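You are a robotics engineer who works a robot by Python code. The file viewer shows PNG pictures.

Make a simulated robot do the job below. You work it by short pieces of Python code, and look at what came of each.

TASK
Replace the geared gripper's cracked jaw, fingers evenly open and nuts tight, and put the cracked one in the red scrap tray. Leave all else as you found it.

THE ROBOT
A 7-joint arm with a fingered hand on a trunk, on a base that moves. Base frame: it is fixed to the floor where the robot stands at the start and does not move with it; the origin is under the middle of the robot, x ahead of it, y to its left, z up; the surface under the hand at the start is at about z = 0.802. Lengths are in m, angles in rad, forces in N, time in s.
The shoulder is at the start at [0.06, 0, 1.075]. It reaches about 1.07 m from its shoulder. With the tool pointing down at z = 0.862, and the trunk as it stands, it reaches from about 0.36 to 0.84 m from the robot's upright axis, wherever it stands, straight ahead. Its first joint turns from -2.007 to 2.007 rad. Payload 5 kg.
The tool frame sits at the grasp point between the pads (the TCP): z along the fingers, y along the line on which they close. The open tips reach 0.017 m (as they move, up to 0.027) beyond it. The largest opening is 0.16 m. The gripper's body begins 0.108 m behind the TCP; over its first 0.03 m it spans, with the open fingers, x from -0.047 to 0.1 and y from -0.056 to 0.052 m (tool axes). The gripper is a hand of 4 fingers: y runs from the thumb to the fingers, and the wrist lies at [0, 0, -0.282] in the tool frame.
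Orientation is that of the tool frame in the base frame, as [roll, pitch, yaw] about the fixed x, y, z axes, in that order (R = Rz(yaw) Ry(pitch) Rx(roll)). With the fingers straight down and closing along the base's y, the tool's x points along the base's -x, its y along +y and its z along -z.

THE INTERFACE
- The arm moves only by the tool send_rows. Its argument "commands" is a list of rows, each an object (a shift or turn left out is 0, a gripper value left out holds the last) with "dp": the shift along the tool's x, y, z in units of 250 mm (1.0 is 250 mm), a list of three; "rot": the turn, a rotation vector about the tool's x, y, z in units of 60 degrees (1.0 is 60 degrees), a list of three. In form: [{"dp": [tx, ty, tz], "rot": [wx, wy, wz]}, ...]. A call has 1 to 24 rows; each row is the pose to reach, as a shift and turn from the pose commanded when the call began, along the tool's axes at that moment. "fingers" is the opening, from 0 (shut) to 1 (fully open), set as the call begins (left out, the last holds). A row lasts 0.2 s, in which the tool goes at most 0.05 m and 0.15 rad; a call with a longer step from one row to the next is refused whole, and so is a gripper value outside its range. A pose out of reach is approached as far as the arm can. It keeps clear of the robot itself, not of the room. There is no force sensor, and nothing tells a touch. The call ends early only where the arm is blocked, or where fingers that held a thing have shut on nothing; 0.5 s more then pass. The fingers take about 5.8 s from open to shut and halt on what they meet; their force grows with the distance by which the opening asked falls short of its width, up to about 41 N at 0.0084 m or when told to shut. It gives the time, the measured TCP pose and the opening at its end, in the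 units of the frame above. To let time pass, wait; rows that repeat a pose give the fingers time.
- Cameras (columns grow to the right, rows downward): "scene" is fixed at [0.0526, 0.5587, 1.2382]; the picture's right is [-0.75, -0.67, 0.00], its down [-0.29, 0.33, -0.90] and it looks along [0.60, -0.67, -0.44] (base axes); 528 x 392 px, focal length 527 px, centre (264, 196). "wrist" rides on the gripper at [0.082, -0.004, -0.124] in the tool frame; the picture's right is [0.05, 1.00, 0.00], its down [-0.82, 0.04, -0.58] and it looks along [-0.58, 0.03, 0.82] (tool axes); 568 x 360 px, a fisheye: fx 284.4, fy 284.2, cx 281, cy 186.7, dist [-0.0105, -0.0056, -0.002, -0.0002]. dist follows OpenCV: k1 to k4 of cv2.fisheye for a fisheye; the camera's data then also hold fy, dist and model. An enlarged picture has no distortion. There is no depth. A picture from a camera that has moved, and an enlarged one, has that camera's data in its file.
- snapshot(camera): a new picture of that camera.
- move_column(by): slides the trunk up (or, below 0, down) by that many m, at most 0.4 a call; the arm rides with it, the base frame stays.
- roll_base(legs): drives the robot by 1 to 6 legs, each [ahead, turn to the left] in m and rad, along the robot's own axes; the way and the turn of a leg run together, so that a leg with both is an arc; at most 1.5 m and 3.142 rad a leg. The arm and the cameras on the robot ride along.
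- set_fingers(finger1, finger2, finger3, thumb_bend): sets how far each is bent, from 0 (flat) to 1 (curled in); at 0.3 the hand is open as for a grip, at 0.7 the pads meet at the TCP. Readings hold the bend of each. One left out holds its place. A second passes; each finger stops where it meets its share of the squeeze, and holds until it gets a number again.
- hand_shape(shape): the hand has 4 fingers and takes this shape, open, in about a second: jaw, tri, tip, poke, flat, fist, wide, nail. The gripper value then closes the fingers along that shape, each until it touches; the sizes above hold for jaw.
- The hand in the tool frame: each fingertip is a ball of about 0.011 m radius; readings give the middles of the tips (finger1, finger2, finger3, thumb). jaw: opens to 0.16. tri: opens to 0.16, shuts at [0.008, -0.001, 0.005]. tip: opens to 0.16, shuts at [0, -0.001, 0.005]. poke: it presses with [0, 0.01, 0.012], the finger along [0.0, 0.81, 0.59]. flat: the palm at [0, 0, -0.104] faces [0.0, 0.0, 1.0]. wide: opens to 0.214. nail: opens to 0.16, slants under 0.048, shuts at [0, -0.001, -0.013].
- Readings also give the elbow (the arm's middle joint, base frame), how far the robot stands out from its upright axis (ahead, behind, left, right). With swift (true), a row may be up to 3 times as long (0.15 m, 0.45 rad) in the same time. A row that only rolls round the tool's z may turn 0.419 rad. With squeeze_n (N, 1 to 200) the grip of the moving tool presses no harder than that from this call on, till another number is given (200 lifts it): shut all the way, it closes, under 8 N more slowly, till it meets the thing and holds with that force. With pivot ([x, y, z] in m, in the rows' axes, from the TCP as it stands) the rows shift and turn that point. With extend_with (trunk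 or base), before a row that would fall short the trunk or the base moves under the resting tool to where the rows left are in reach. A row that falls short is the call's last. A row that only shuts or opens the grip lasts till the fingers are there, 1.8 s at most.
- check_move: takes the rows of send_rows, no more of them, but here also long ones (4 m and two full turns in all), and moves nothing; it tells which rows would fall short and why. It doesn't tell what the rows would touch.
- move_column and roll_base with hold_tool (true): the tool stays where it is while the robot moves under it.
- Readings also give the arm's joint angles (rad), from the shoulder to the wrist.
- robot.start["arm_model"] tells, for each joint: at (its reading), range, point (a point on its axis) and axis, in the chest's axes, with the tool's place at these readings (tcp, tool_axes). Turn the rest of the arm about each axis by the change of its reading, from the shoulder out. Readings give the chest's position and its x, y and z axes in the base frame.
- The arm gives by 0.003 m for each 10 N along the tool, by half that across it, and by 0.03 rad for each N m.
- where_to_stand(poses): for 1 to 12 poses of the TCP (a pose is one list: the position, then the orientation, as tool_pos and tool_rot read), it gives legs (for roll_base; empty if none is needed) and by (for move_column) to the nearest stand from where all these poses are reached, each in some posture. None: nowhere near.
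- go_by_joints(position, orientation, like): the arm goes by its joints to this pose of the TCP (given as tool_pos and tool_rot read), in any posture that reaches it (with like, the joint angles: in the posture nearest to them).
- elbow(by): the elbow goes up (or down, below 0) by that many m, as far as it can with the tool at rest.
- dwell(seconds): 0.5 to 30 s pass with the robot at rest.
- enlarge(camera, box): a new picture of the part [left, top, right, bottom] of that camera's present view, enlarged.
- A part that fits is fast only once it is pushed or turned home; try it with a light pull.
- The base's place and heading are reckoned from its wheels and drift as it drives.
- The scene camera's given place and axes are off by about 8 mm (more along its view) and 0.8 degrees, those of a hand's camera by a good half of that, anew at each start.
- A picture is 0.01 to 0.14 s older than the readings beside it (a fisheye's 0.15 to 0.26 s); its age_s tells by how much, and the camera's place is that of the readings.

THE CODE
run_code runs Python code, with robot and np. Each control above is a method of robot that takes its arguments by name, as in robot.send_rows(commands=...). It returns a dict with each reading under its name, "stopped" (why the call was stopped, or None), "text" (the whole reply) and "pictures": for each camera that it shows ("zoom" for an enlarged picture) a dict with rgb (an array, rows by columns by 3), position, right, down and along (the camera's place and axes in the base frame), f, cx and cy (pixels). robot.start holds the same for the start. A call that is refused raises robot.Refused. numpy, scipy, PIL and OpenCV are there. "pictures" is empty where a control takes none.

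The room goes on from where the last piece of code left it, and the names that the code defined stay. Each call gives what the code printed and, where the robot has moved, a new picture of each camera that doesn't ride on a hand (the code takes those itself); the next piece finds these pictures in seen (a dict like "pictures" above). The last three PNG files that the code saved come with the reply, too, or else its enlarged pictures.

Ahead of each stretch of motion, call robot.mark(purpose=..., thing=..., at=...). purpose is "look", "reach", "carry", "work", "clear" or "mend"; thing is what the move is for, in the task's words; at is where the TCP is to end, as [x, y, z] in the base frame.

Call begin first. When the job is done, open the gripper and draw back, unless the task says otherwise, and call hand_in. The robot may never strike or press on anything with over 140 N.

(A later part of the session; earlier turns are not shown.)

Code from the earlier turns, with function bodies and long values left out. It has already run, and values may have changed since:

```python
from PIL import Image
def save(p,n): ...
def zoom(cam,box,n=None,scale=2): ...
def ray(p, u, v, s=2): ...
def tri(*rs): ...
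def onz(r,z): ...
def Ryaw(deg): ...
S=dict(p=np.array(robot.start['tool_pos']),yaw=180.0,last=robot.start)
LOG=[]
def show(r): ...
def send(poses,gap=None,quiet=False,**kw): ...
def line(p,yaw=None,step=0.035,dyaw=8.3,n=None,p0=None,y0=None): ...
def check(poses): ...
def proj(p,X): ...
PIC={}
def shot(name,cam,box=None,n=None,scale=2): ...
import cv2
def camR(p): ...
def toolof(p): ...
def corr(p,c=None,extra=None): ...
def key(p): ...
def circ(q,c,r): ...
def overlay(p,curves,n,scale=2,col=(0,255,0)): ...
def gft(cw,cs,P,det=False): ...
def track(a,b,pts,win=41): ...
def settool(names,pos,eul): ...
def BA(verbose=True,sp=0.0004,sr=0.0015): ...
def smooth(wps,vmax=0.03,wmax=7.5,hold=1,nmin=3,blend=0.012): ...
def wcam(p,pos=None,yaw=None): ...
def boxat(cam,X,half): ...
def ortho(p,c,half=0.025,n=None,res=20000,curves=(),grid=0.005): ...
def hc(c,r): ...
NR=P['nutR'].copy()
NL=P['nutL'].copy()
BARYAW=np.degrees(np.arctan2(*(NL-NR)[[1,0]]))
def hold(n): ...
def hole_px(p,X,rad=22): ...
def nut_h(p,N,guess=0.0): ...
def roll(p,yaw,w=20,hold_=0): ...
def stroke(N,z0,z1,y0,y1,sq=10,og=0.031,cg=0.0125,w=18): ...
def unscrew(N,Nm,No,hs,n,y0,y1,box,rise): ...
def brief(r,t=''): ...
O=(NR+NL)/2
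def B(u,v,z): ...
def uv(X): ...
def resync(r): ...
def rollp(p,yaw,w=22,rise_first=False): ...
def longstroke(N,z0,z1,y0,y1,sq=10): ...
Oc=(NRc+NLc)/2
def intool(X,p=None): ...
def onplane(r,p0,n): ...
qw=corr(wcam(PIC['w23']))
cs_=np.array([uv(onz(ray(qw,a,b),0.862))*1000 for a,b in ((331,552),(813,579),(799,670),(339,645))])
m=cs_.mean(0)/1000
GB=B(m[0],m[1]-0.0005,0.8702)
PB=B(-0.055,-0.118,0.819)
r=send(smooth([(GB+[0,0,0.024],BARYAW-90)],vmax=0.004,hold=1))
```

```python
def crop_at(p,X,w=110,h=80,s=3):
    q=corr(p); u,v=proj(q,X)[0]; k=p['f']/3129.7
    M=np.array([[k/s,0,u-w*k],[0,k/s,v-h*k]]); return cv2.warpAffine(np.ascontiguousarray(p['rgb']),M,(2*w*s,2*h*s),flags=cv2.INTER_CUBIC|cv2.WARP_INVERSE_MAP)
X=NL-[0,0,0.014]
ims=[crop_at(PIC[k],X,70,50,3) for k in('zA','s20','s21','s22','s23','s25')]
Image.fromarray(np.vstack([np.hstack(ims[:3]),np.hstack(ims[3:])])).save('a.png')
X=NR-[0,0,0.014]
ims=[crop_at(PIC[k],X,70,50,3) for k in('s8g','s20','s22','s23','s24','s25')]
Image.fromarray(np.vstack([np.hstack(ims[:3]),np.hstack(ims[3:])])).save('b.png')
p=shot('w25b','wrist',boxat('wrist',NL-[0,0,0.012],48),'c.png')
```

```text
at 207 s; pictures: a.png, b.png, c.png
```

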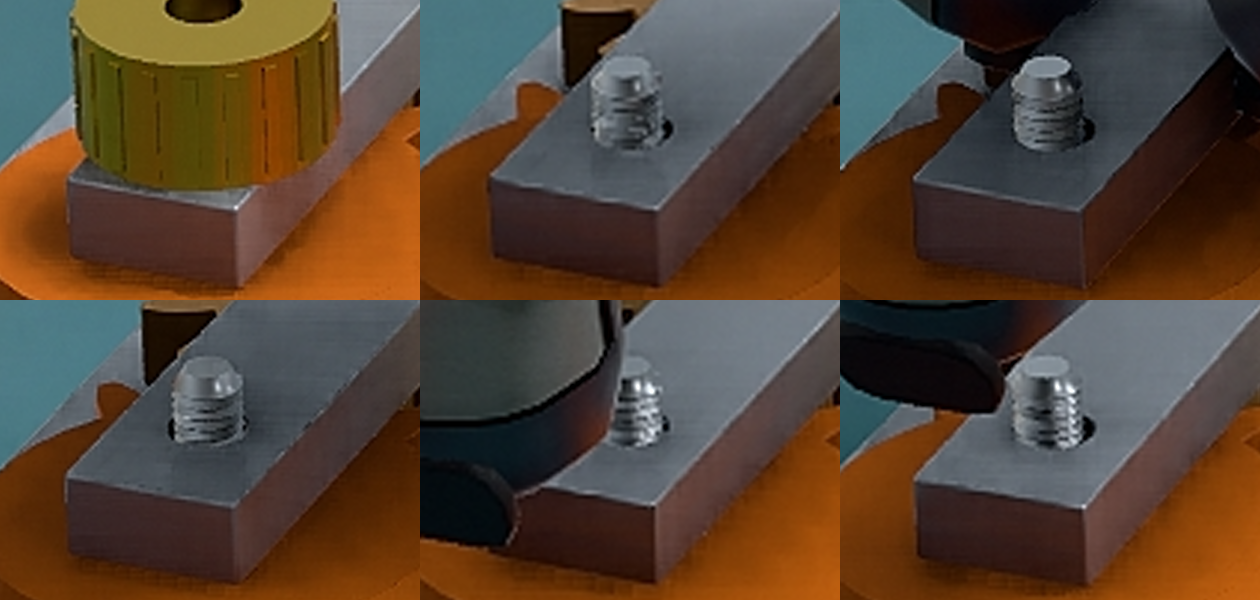

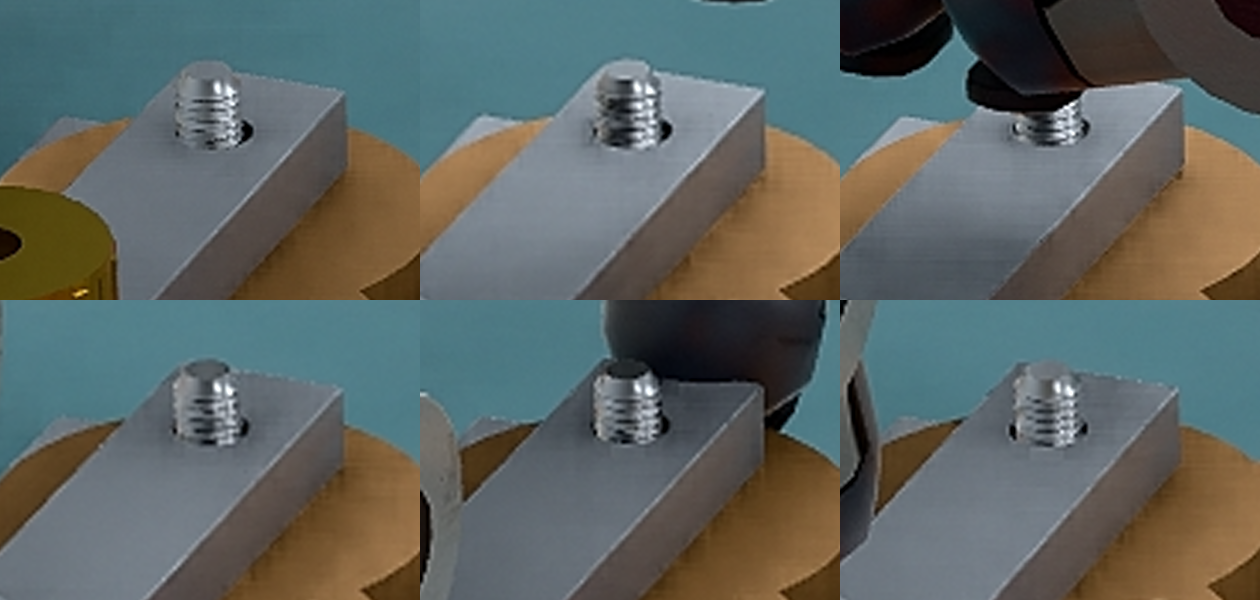

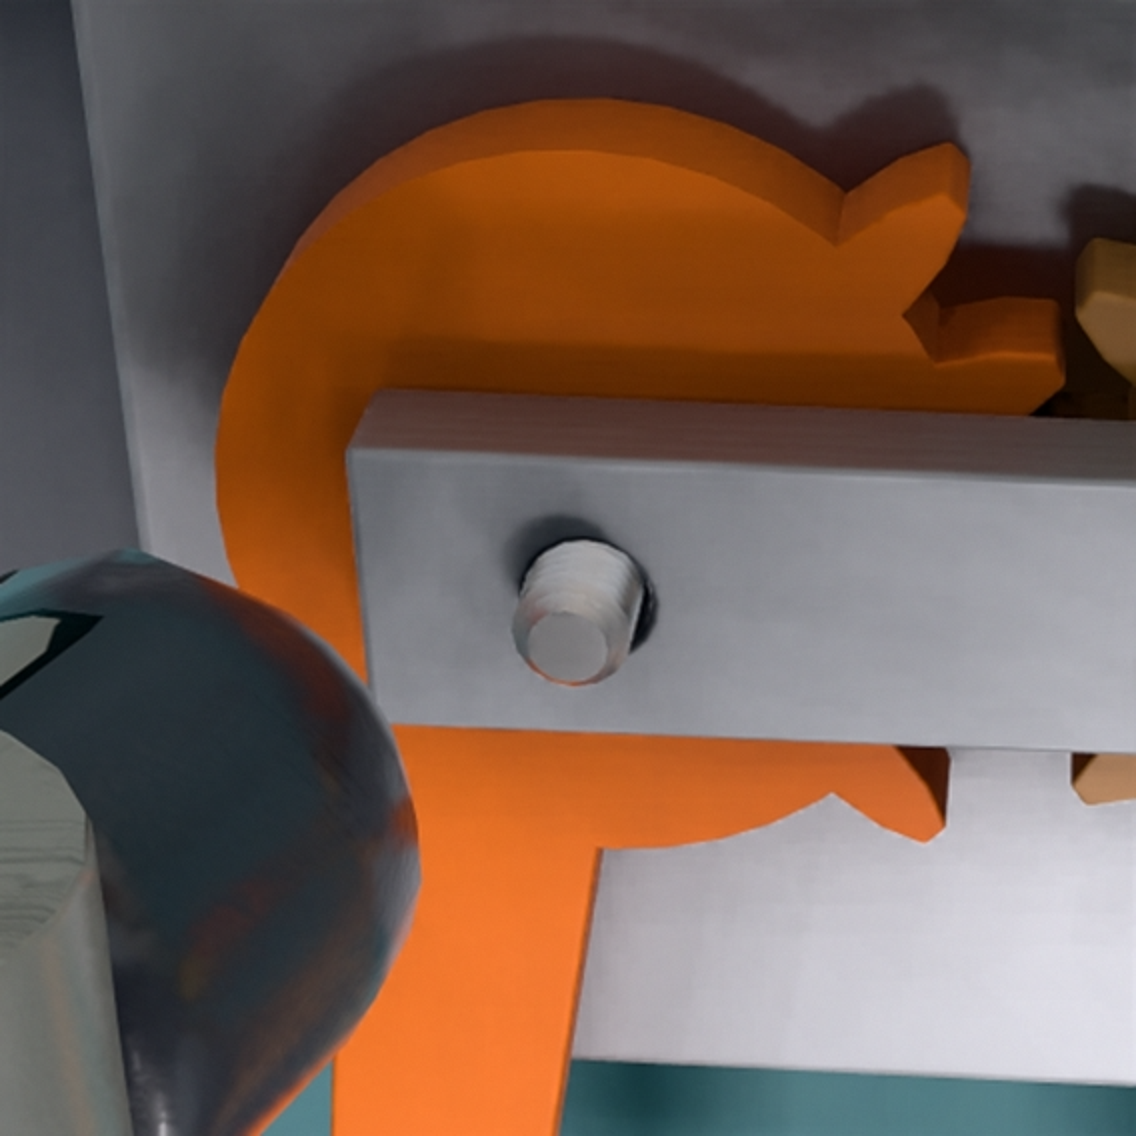

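```python
robot.mark(purpose='mend',thing='bar over the jaws (deeper, firmer grip)',at=[float(GB[0]),float(GB[1]),0.868])
qw=corr(wcam(PIC['w25']))
cs_=np.array([uv(onz(ray(qw,a,b),0.8685))*1000 for a,b in ((372,508),(757,528))]); print(cs_,cs_.mean(0))
qw=corr(wcam(PIC['w24']))
cs_=np.array([uv(onz(ray(qw,a,b),0.8685))*1000 for a,b in ((345,599),(784,624))]); print(cs_,cs_.mean(0))
GB=B(0.0004,-0.0001,0.8682)
path=[(S['p'].copy(),S['yaw'])]*2+line(GB,n=6)
r=send(path,gap=0.081)
r=send(hold(1),gap=0.045,squeeze_n=22)
pa=shot('s26a','scene',boxat('scene',O,44)); wa=shot('w26a','wrist',boxat('wrist',S['p']-[0,0,0.008],110),'b.png')
r=send(line(GB+[0,0,0.0045],n=3)+[(GB+[0,0,0.0045],S['yaw'])])
p=shot('s26','scene',boxat('scene',O,44),'c.png')
p=shot('w26','wrist',boxat('wrist',S['p']-[0,0,0.008],110),'a.png')
```

```text
[[  0.46    24.3091 868.5   ]
 [  0.3288 -23.3978 868.5   ]] [  0.3944   0.4556 868.5   ]
[[  1.3231  24.5276 868.5   ]
 [  0.7828 -22.997  868.5   ]] [  1.0529   0.7653 868.5   ]
{'time': 209.1, 'stopped': None, 'tool_pos': [0.5772, 0.06, 0.8691], 'tool_rot': [3.14, 0.001, 0.376], 'finger_gap': 0.0799, 'fingertips': [[0.03, 0.1248, -0.0147], [-0.0001, 0.0517, 0.0057], [-0.0302, 0.1221, -0.0121], [0.0, -0.0532, 0.0035]], 'bend': [0.02, 0.5, 0.03, 0.5], 'joint angles': [-0.527, 0.536, -0.51, 1.873, 0.091, 0.962, 0.777]}
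 cmd [0.5778 0.0591 0.8682] 21.40774364534316  err mm [-0.5862  0.8777  0.9   ]
{'time': 210.4, 'stopped': None, 'tool_pos': [0.5771, 0.0598, 0.8699], 'tool_rot': [3.138, -0.003, 0.375], 'finger_gap': 0.0653, 'fingertips': [[0.0305, 0.1093, -0.0029], [0.0002, 0.0441, 0.006], [-0.0301, 0.1108, -0.0025], [0.0, -0.0449, 0.0041]], 'bend': [0.16, 0.54, 0.13, 0.54], 'joint angles': [-0.529, 0.534, -0.511, 1.873, 0.089, 0.96, 0.78]}
 cmd [0.5778 0.0591 0.8682] 21.40774364534316  err mm [-0.6862  0.6777  1.7   ]
{'time': 211.6, 'stopped': None, 'tool_pos': [0.5777, 0.0586, 0.8763], 'tool_rot': [3.141, -0.003, 0.375], 'finger_gap': 0.0499, 'fingertips': [[0.0296, 0.0937, 0.0035], [0.0001, 0.035, 0.0065], [-0.0306, 0.106, 0.0004], [-0.0004, -0.0346, 0.0031]], 'bend': [0.27, 0.58, 0.16, 0.58], 'joint angles': [-0.529, 0.524, -0.515, 1.868, 0.08, 0.977, 0.778]}
 cmd [0.5778 0.0591 0.8727] 21.40774364534316  err mm [-0.0862 -0.5223  3.6   ]
at 212 s; pictures: scene, b.png, c.png, a.png
```

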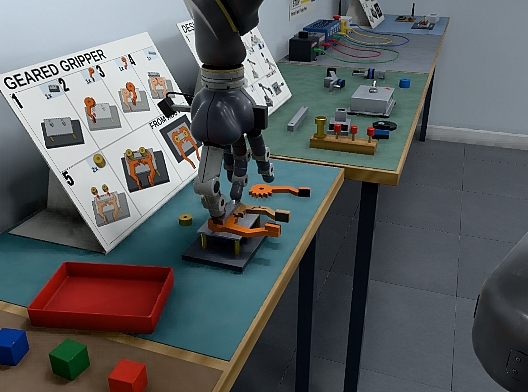

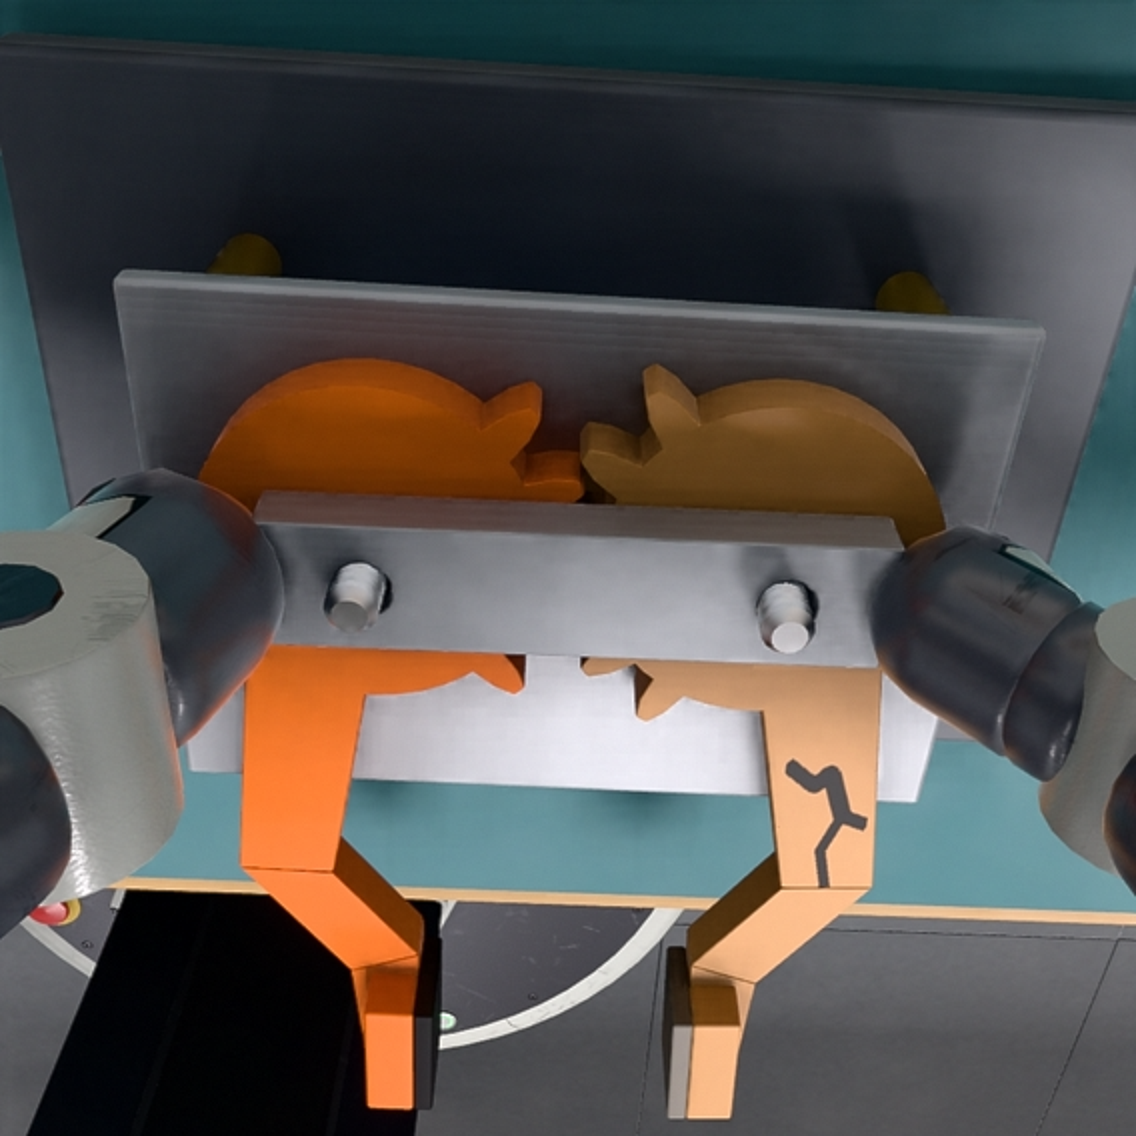

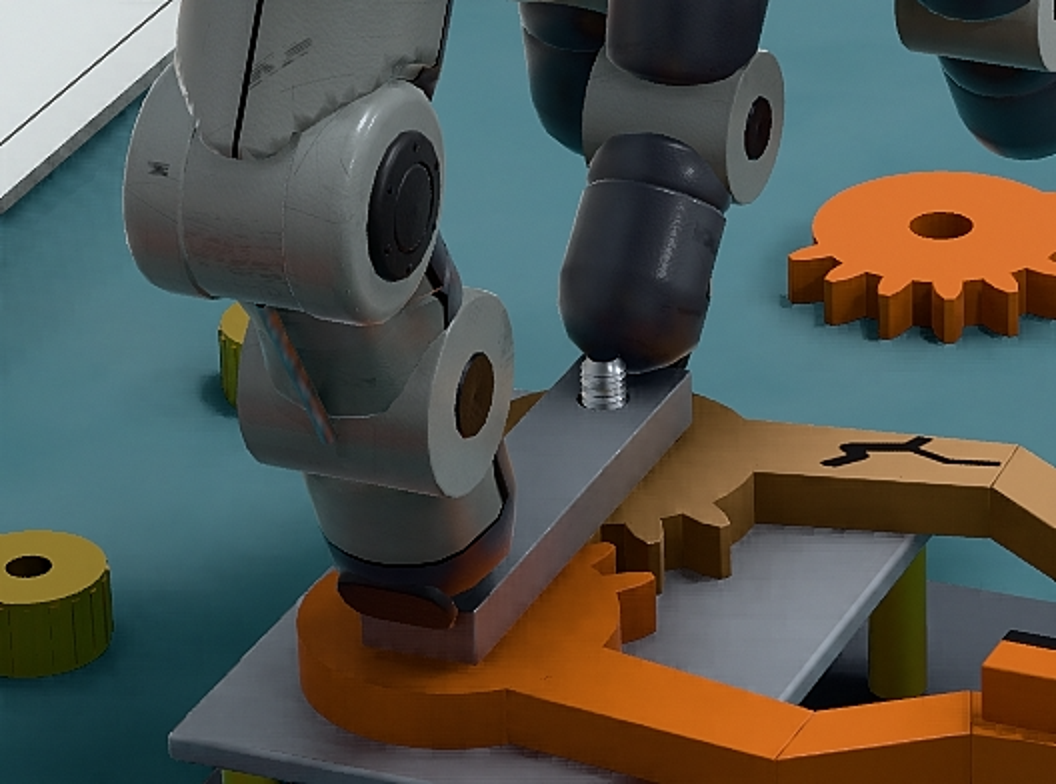

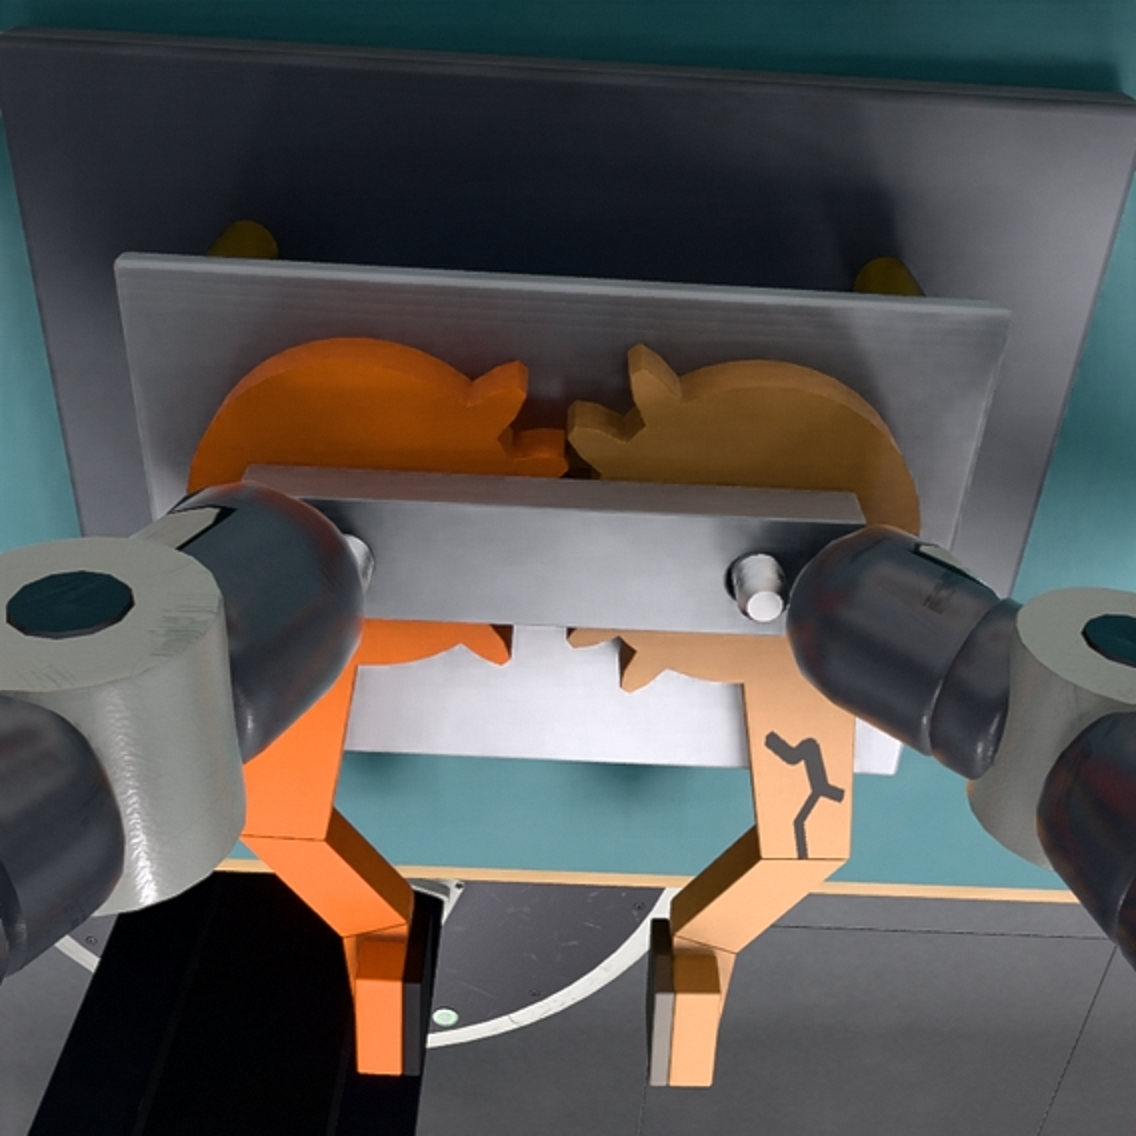

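```python
def tray_(p,u,v,s):
    q=corr(wcam(p,pos=np.zeros(3),yaw=180.)); o,d=ray(q,u,v,s); R=Ryaw(180.); return R.T@o,R.T@d
for k,(u,v,s) in dict(w7=(286,320,1),w8=(285,280,1),w9=(286,281,1),w14=(586,562,2),w15=(283.5,282,1),w16=(291,301.5,1),w17=(285.5,302,1),w18=(283.5,322,1),w19a=(282.5,257.5,1),w4=(566,583,2),w5=(571,572,2)).items():
    print(k,onplane(tray_(PIC[k],u,v,s),np.zeros(3),np.array([1.,0,0]))*1000)
ims=[crop_at(PIC[k],O-[0,0,0.008],130,100,2) for k in('s24','s26a','s26','s21')]
Image.fromarray(np.vstack([np.hstack(ims[:2]),np.hstack(ims[2:])])).save('a.png')
for e in LOG[-9:]: print(e[0],e[2]['time'],e[2]['tool_pos'],e[2]['finger_gap'],e[2]['fingertips'][1],e[2]['fingertips'][3])
print(S['last']['text'])
```

```text
w7 [0.     0.2616 0.8205]
w8 [0.     0.2036 0.7739]
w9 [0.     0.2929 0.6194]
w14 [0.     0.293  7.5322]
w15 [ 0.     -0.0317  8.3261]
w16 [0.     0.1724 5.9262]
w17 [0.     0.2095 5.8429]
w18 [0.     0.0039 4.3323]
w19a [ 0.     -0.0535  4.4864]
w4 [ 0.     -0.0224  0.776 ]
w5 [0.    0.19  1.694]
[0.5772 0.0593 0.8797] 196.4 [0.5776, 0.0614, 0.8805] 0.0002 [0.0, 0.0088, -0.0108] [-0.0003, -0.0122, -0.0132]
[0.5771 0.0591 0.903 ] 197.6 [0.5761, 0.06, 0.9023] 0.0002 [0.0001, 0.0074, -0.0114] [-0.0008, -0.0131, -0.0141]
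[0.5771 0.0591 0.889 ] 202.1 [0.5768, 0.0593, 0.889] 0.0831 [0.0001, 0.0515, 0.0064] [0.0, -0.0543, 0.004]
[0.5779 0.059  0.8702] 203.4 [0.5766, 0.059, 0.8695] 0.0831 [0.0001, 0.0515, 0.0064] [0.0, -0.0543, 0.004]
[0.5779 0.059  0.8702] 204.5 [0.5767, 0.0589, 0.8698] 0.0659 [0.0003, 0.0432, 0.0066] [0.0001, -0.0462, 0.0044]
[0.5779 0.059  0.8942] 206.7 [0.5779, 0.0583, 0.8934] 0.058 [-0.0005, 0.0387, 0.006] [0.0004, -0.0426, 0.0042]
[0.5778 0.0591 0.8682] 209.1 [0.5772, 0.06, 0.8691] 0.0799 [-0.0001, 0.0517, 0.0057] [0.0, -0.0532, 0.0035]
[0.5778 0.0591 0.8682] 210.4 [0.5771, 0.0598, 0.8699] 0.0653 [0.0002, 0.0441, 0.006] [0.0, -0.0449, 0.0041]
[0.5778 0.0591 0.8727] 211.6 [0.5777, 0.0586, 0.8763] 0.0499 [0.0001, 0.035, 0.0065] [-0.0004, -0.0346, 0.0031]
time: 211.6
tool_pos: [0.5777, 0.0586, 0.8763]
tool_rot: [3.141, -0.003, 0.375]
finger_gap: 0.0499
shape: tip
bend: [0.27, 0.58, 0.16, 0.58]
fingertips: [[0.0296, 0.0937, 0.0035], [0.0001, 0.035, 0.0065], [-0.0306, 0.106, 0.0004], [-0.0004, -0.0346, 0.0031]]
joint angles: [-0.529, 0.524, -0.515, 1.868, 0.08, 0.977, 0.778]
elbow: [0.2615, 0.0967, 1.3937]
joints allow a turn about the tool's z of: [3.84, -4.538]
trunk travel left (down, up): [-0.684, 0.306]
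robot x, y, heading: [0.0007, -0.0014, 0.001]
stands out: [0.679, 0.302, 0.345, 0.345]
chest position: [-0.0012, 0.0001, 1.0754]
chest axes: [[1.0, -0.0001, 0.0007], [0.0001, 1.0, 0.0], [-0.0007, 0.0, 1.0]]
at 212 s; pictures: a.png
```

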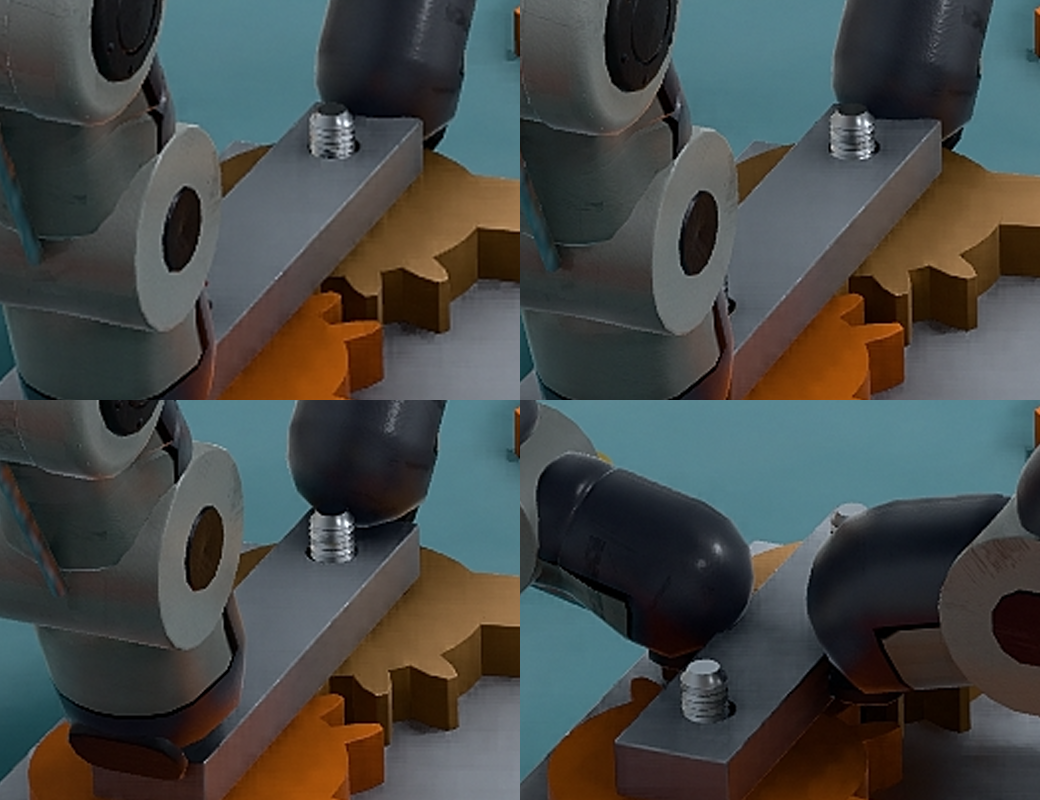

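```python
robot.mark(purpose='mend',thing='bar over the jaws (nail to nail pinch)',at=[float(Oc[0]),float(Oc[1]),0.857])
r=send(smooth([((GB[0],GB[1],0.893),S['yaw']),((GB[0],GB[1],0.902),S['yaw']+10)],vmax=0.015,hold=0,blend=0.004),gap=0.085)
if r['stopped']: S['yaw']=resync(r)
else:
    r=robot.hand_shape(shape='nail'); show(r)
    r=send(smooth([((Oc[0],Oc[1],0.893),BARYAW-18),((Oc[0],Oc[1],0.869),BARYAW)],vmax=0.005,wmax=4.6,hold=1,blend=0.003),gap=0.019)
    p=shot('s27','scene',boxat('scene',O,44),'c.png')
    p=shot('w27','wrist',boxat('wrist',S['p'],48),'a.png')
    p=shot('w27b','wrist',boxat('wrist',O-[0,0,0.012],85),'b.png')
```

```text
{'time': 213.1, 'stopped': None, 'tool_pos': [0.5779, 0.0601, 0.9024], 'tool_rot': [3.139, -0.003, 0.549], 'finger_gap': 0.0831, 'fingertips': [[0.0296, 0.1197, -0.0113], [-0.0002, 0.0516, 0.0058], [-0.03, 0.1209, -0.0118], [0.0002, -0.0541, 0.004]], 'bend': [0.04, 0.49, 0.04, 0.49], 'joint angles': [-0.513, 0.471, -0.49, 1.855, 0.005, 1.028, 0.635]}
 cmd [0.5778 0.0591 0.902 ] 31.40774364534316  err mm [0.1138 0.9777 0.4   ]
{'time': 214.0, 'stopped': None, 'tool_pos': [0.5779, 0.0601, 0.9023], 'tool_rot': [3.139, -0.003, 0.547], 'finger_gap': 0.16, 'fingertips': [[0.0301, 0.1247, -0.0162], [0.0005, 0.09, 0.0062], [-0.0304, 0.1241, -0.0147], [-0.0002, -0.0907, 0.0044]], 'bend': [0.02, 0.3, 0.02, 0.31], 'joint angles': [-0.513, 0.471, -0.49, 1.855, 0.005, 1.028, 0.635]}
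{'time': 218.4, 'stopped': None, 'tool_pos': [0.576, 0.0596, 0.8689], 'tool_rot': [-3.14, 0.001, 1.949], 'finger_gap': 0.0193, 'fingertips': [[0.0304, 0.122, -0.013], [-0.0004, 0.0201, -0.0129], [-0.0304, 0.1241, -0.0147], [-0.0003, -0.0223, -0.0142]], 'bend': [0.02, 0.71, 0.01, 0.56], 'joint angles': [-0.257, 0.485, -0.175, 1.874, -0.131, 0.923, -0.597]}
 cmd [0.5771 0.0591 0.869 ] 111.40774364534316  err mm [-1.057   0.4994 -0.1   ]
at 218 s; pictures: scene, c.png, a.png, b.png
```

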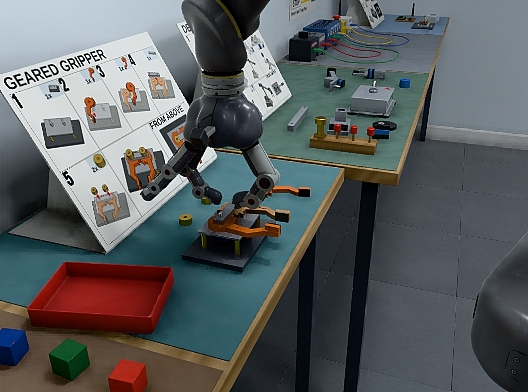

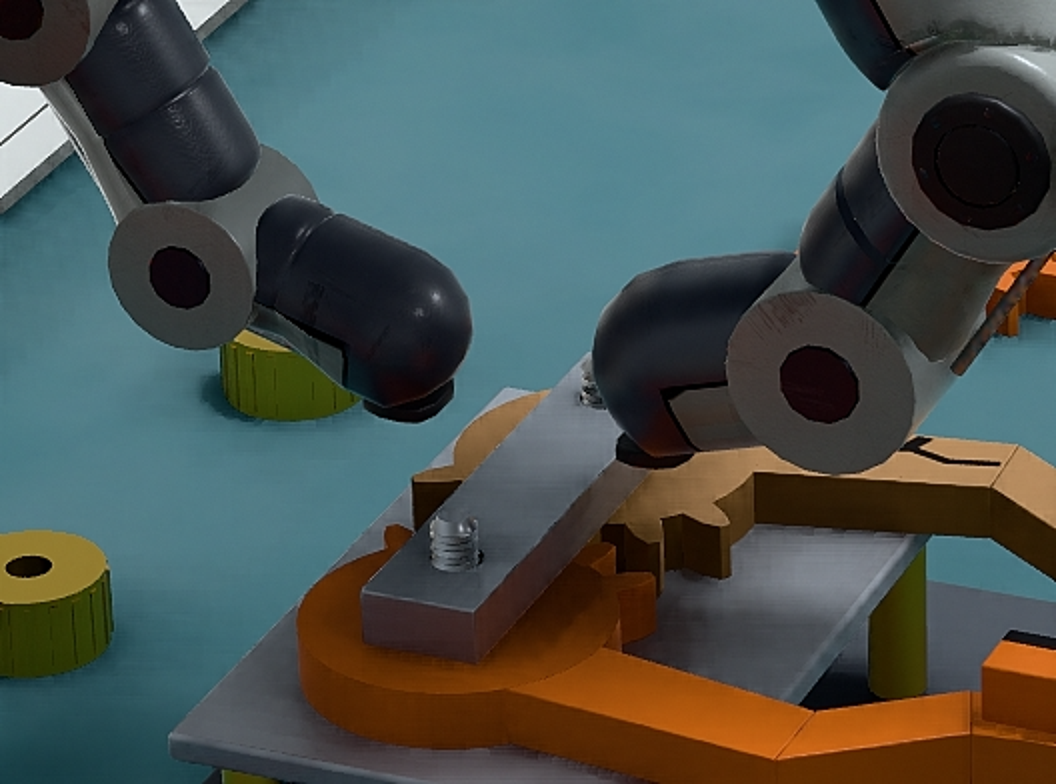

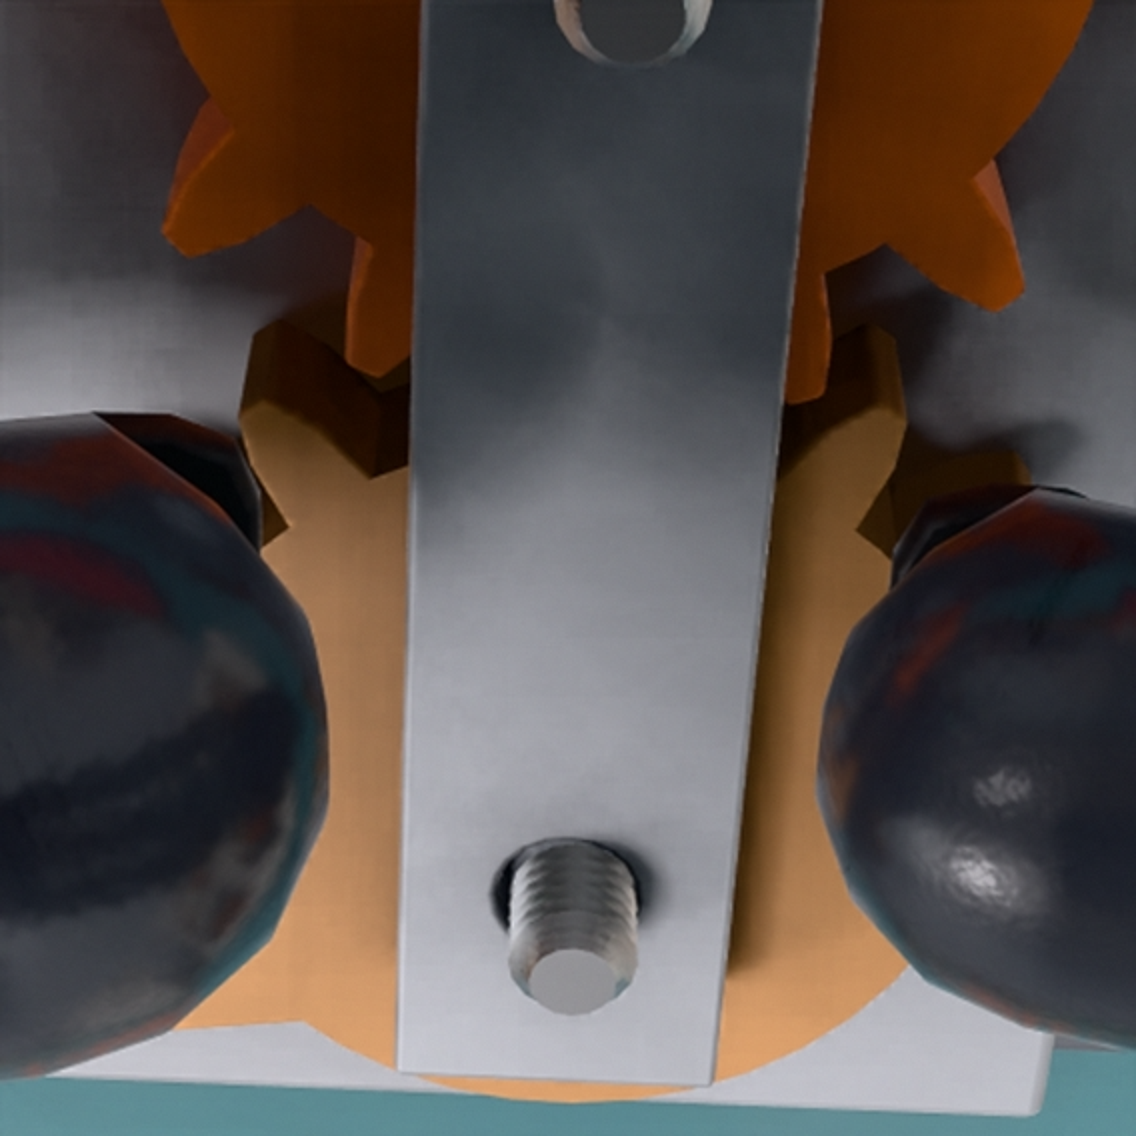

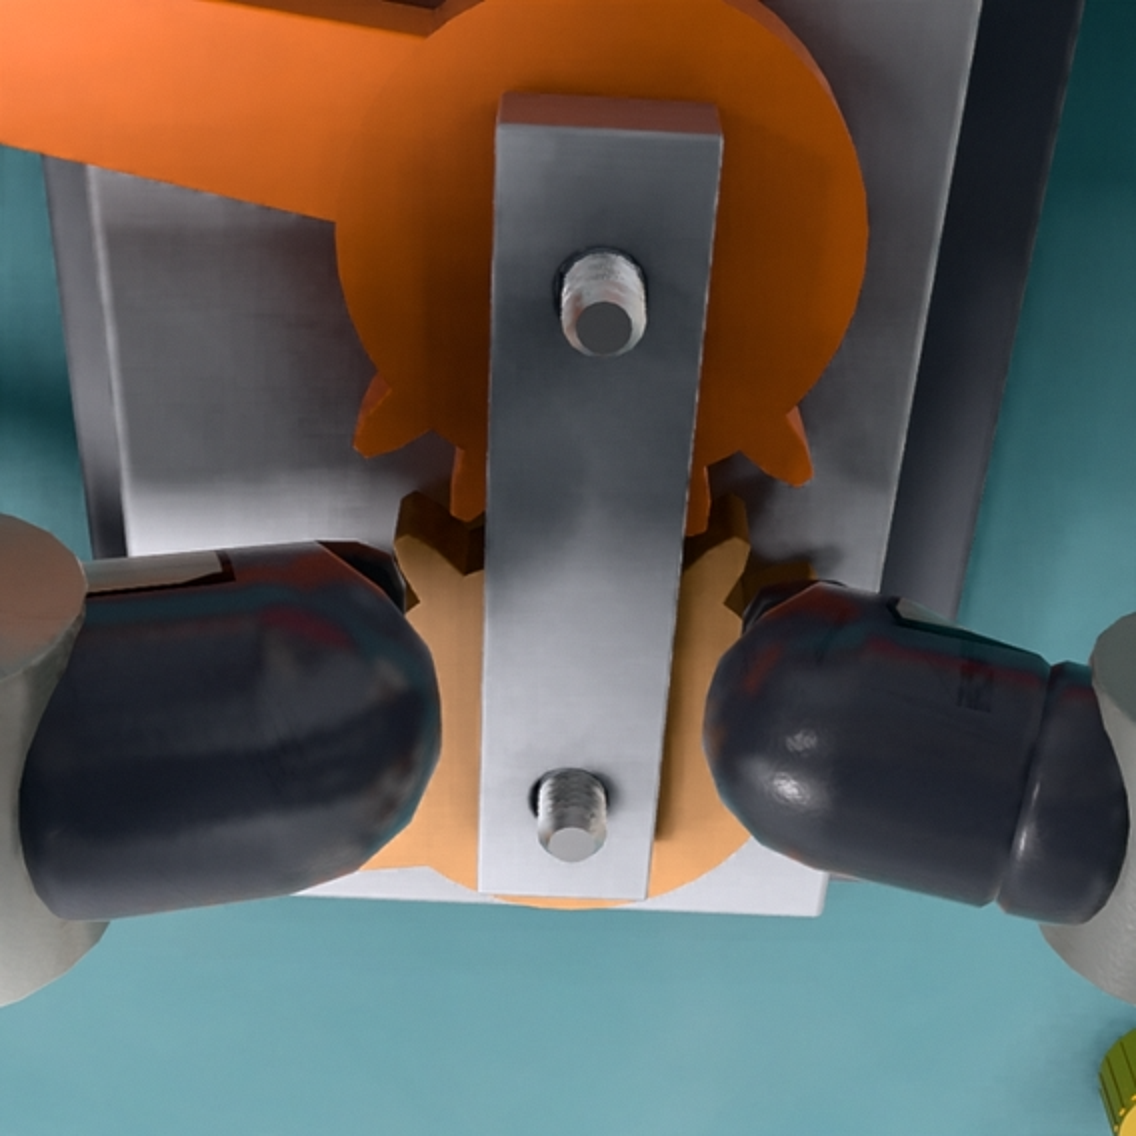

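```python
qw=corr(wcam(PIC['w27b'])); q=corr(PIC['s27']); qz=corr(wcam(PIC['w27']))
st=np.array([uv(onz(ray(qw,a,b),0.8685))*1000 for a,b in ((604,327),(570,844))]); print('studs',st,st.mean(0))
for n,a,b in (('thumb nail',(260,490),(617,452)),('thumb nail side',(176,414),(652,462)),('finger nail',(897,545),(448,407)),('finger nail side',(990,487),(414,416))):
    X,e=tri(ray(qz,*a),ray(q,*b)); print(n,intool(X)*1000,X[2],e)
for a in ((261,520),(891,575)): print(intool(onz(ray(qz,*a),0.8705))*1000)
Image.fromarray(crop_at(PIC['s27'],S['p']+[0,0,0.002],90,40,6)).save('a.png')
```

```text
studs [[  1.0008  24.9468 868.5   ]
 [  0.9623 -22.6204 868.5   ]] [  0.9816   1.1632 868.5   ]
thumb nail [  3.1579 -13.0443  -0.3858] 0.8693857925535085 [0.0003699129444666031, 0.0003699129444664945]
thumb nail side [  5.2951 -17.5255  -0.0361] 0.8690360574506304 [0.0017315769703499628, 0.0017315769703499493]
finger nail [ 2.1748 12.3198 -1.7221] 0.870722116494709 [0.0014217650583913798, 0.001421765058391254]
finger nail side [ 4.9409 15.8842 -1.2043] 0.8702043318195366 [0.0013748460674297698, 0.0013748460674296724]
[  2.7073 -12.6287  -1.5   ]
[ 1.4772 13.4004 -1.5   ]
at 218 s; pictures: a.png
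```

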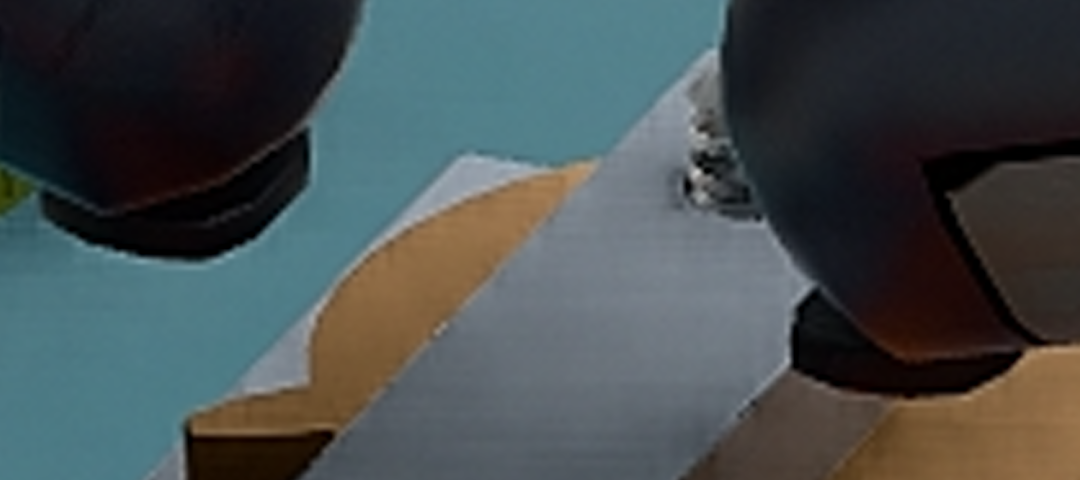

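```python
GB=B(0.0007,0.0008,0.8568)
r=send(line(GB,n=3))
r=send(hold(1),gap=0,squeeze_n=14)
pa=shot('s28a','scene',boxat('scene',O,44)); wa=shot('w28a','wrist',boxat('wrist',S['p']+[0,0,0.005],85),'b.png',scale=1)
r=send(line(GB+[0,0,0.005],n=2)+[(GB+[0,0,0.005],S['yaw'])])
p=shot('s28','scene',boxat('scene',O,44),'c.png')
p=shot('w28','wrist',boxat('wrist',S['p']+[0,0,0.005],85),'a.png')
```

```text
{'time': 219.5, 'stopped': None, 'tool_pos': [0.5766, 0.0608, 0.857], 'tool_rot': [-3.14, 0.001, 1.947], 'finger_gap': 0.0193, 'fingertips': [[0.0304, 0.122, -0.013], [-0.0004, 0.0201, -0.0129], [-0.0304, 0.1241, -0.0147], [-0.0003, -0.0223, -0.0142]], 'bend': [0.02, 0.71, 0.01, 0.56], 'joint angles': [-0.255, 0.508, -0.169, 1.876, -0.119, 0.895, -0.59]}
 cmd [0.5777 0.0601 0.8568] 111.40774364534316  err mm [-1.137   0.7303  0.2   ]
{'time': 220.6, 'stopped': None, 'tool_pos': [0.5767, 0.0609, 0.8569], 'tool_rot': [-3.14, 0.001, 1.947], 'finger_gap': 0.0099, 'fingertips': [[0.0302, 0.1171, -0.0086], [0.0006, 0.0144, -0.0125], [-0.0292, 0.1199, -0.0103], [0.0002, -0.0183, -0.0142]], 'bend': [0.07, 0.73, 0.06, 0.58], 'joint angles': [-0.255, 0.508, -0.169, 1.876, -0.119, 0.895, -0.59]}
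 cmd [0.5777 0.0601 0.8568] 111.40774364534316  err mm [-1.037   0.8303  0.1   ]
{'time': 221.7, 'stopped': None, 'tool_pos': [0.5774, 0.0602, 0.8608], 'tool_rot': [-3.141, 0.001, 1.947], 'finger_gap': 0.0068, 'fingertips': [[0.03, 0.0985, 0.0015], [0.0005, 0.0138, -0.0112], [-0.0305, 0.101, 0.0016], [-0.0009, -0.0173, -0.0139]], 'bend': [0.24, 0.73, 0.22, 0.59], 'joint angles': [-0.255, 0.499, -0.171, 1.876, -0.124, 0.906, -0.592]}
 cmd [0.5777 0.0601 0.8618] 111.40774364534316  err mm [-0.337   0.1303 -1.    ]
at 222 s; pictures: scene, b.png, c.png, a.png
```

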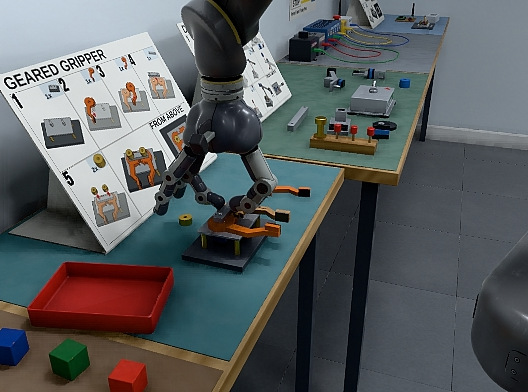

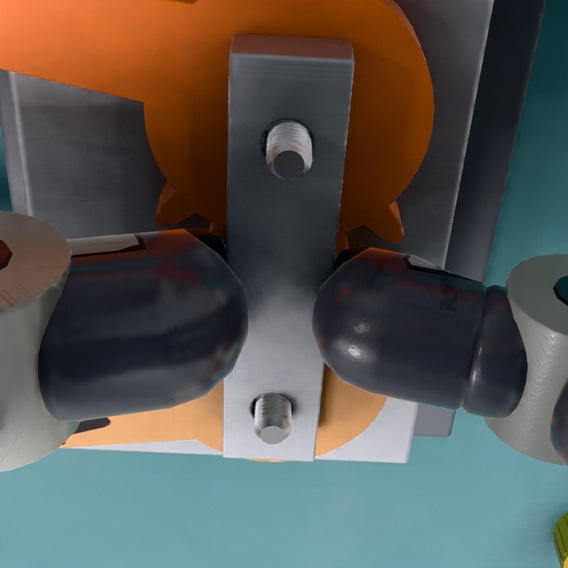

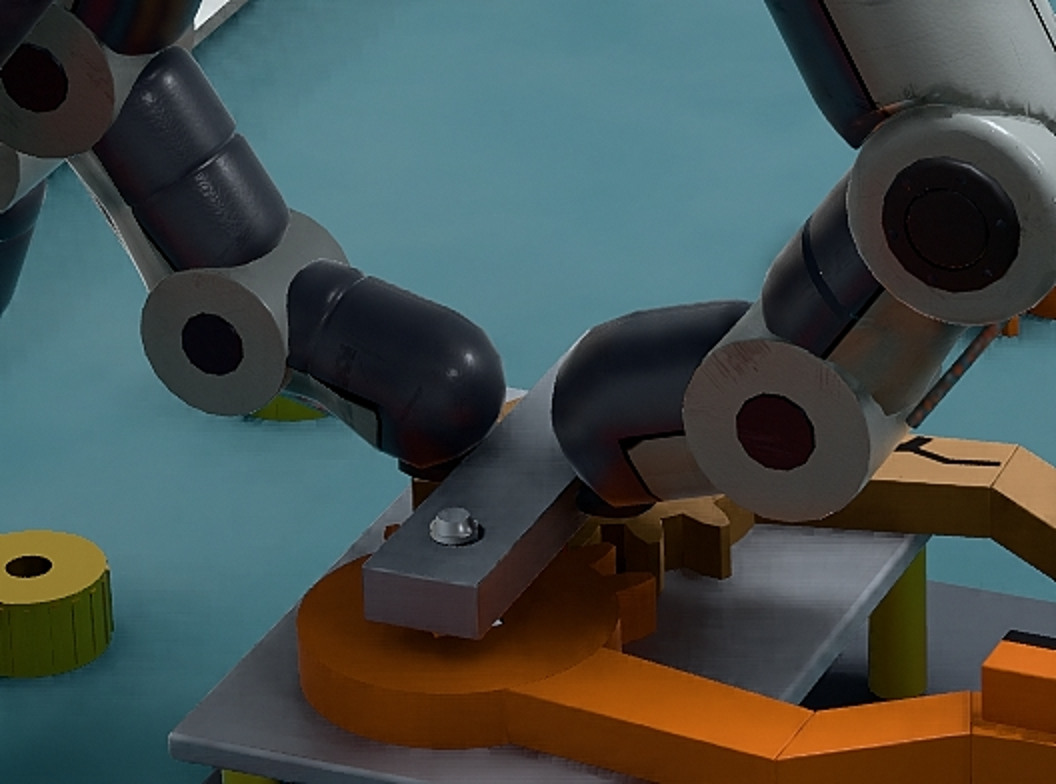

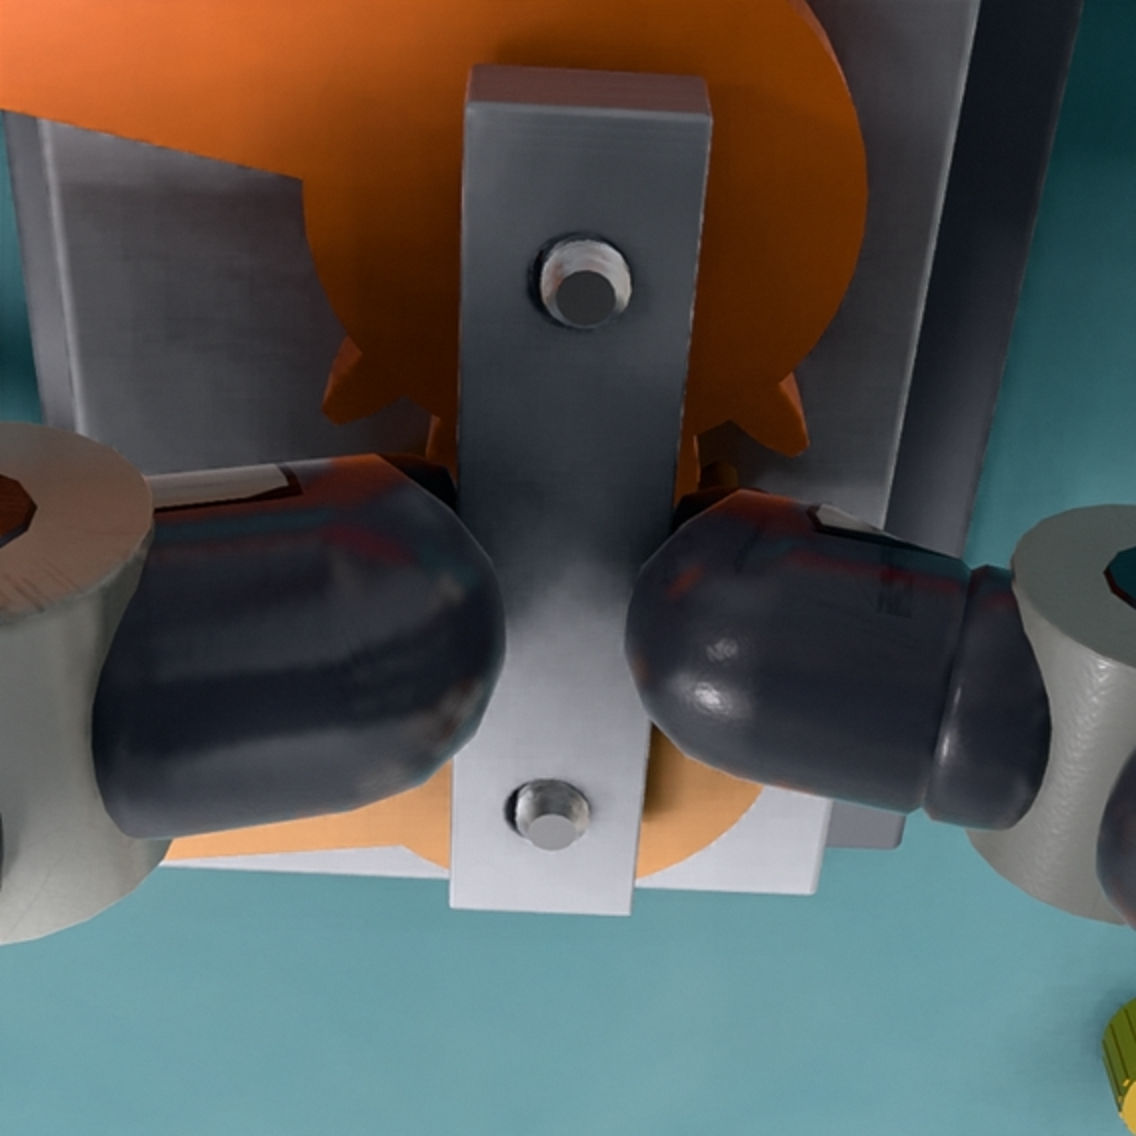

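```python
PB=B(-0.068,-0.117,0.805); YB=BARYAW-165
robot.mark(purpose='carry',thing='bar, to the mat',at=PB.tolist())
print(check([(GB+[0,0,0.04],BARYAW),(PB+[0,0,0.08],20),(PB,YB)])['text'])
r=send(line(GB+[0,0,0.024],n=4))
p=shot('w29','wrist',boxat('wrist',S['p']+[0,0,0.005],85),'a.png',scale=1)
if not r['stopped'] and r['finger_gap']>0.004:
    path=smooth([(GB+[0,0,0.042],BARYAW-8),(B(-0.06,-0.112,0.893),BARYAW-115),(PB+[0,0,0.04],YB+4),(PB+[0,0,0.010],YB)],vmax=0.02,wmax=8.4,hold=0,blend=0.012)
    print(len(path))
    r=send(path+[path[-1]])
    p=shot('w30','wrist',boxat('wrist',S['p']+[0,0,0.005],85),'b.png',scale=1)
    p=shot('s30','scene',boxat('scene',PB+[0,0,0.01],60),'c.png')
```

```text
every row is in reach
fingertips at the last pose, as now bent (base frame): [[0.495, -0.157, 0.802], [0.545, -0.082, 0.816], [0.458, -0.11, 0.803], [0.57, -0.064, 0.819]]
{'time': 222.8, 'stopped': None, 'tool_pos': [0.5775, 0.0593, 0.8805], 'tool_rot': [-3.141, 0.001, 1.947], 'finger_gap': 0.0068, 'fingertips': [[0.0299, 0.095, 0.0037], [0.0005, 0.0138, -0.0112], [-0.0303, 0.0956, 0.0042], [-0.0001, -0.0175, -0.0134]], 'bend': [0.26, 0.73, 0.26, 0.59], 'joint angles': [-0.258, 0.466, -0.175, 1.868, -0.145, 0.953, -0.599]}
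 cmd [0.5777 0.0601 0.8808] 111.40774364534316  err mm [-0.237  -0.7697 -0.3   ]
23
{'time': 227.8, 'stopped': None, 'tool_pos': [0.5562, -0.0739, 0.8152], 'tool_rot': [-3.14, 0.001, -0.935], 'finger_gap': 0.0068, 'fingertips': [[0.0299, 0.095, 0.0037], [0.0005, 0.0138, -0.0112], [-0.0303, 0.0956, 0.0042], [-0.0001, -0.0175, -0.0134]], 'bend': [0.26, 0.73, 0.27, 0.59], 'joint angles': [-0.49, 0.705, -0.798, 1.951, 0.469, 0.923, 1.543]}
 cmd [ 0.5568 -0.0747  0.815 ] -53.59225635465684  err mm [-0.5742  0.7785  0.2   ]
at 228 s; pictures: scene, a.png, b.png, c.png
```

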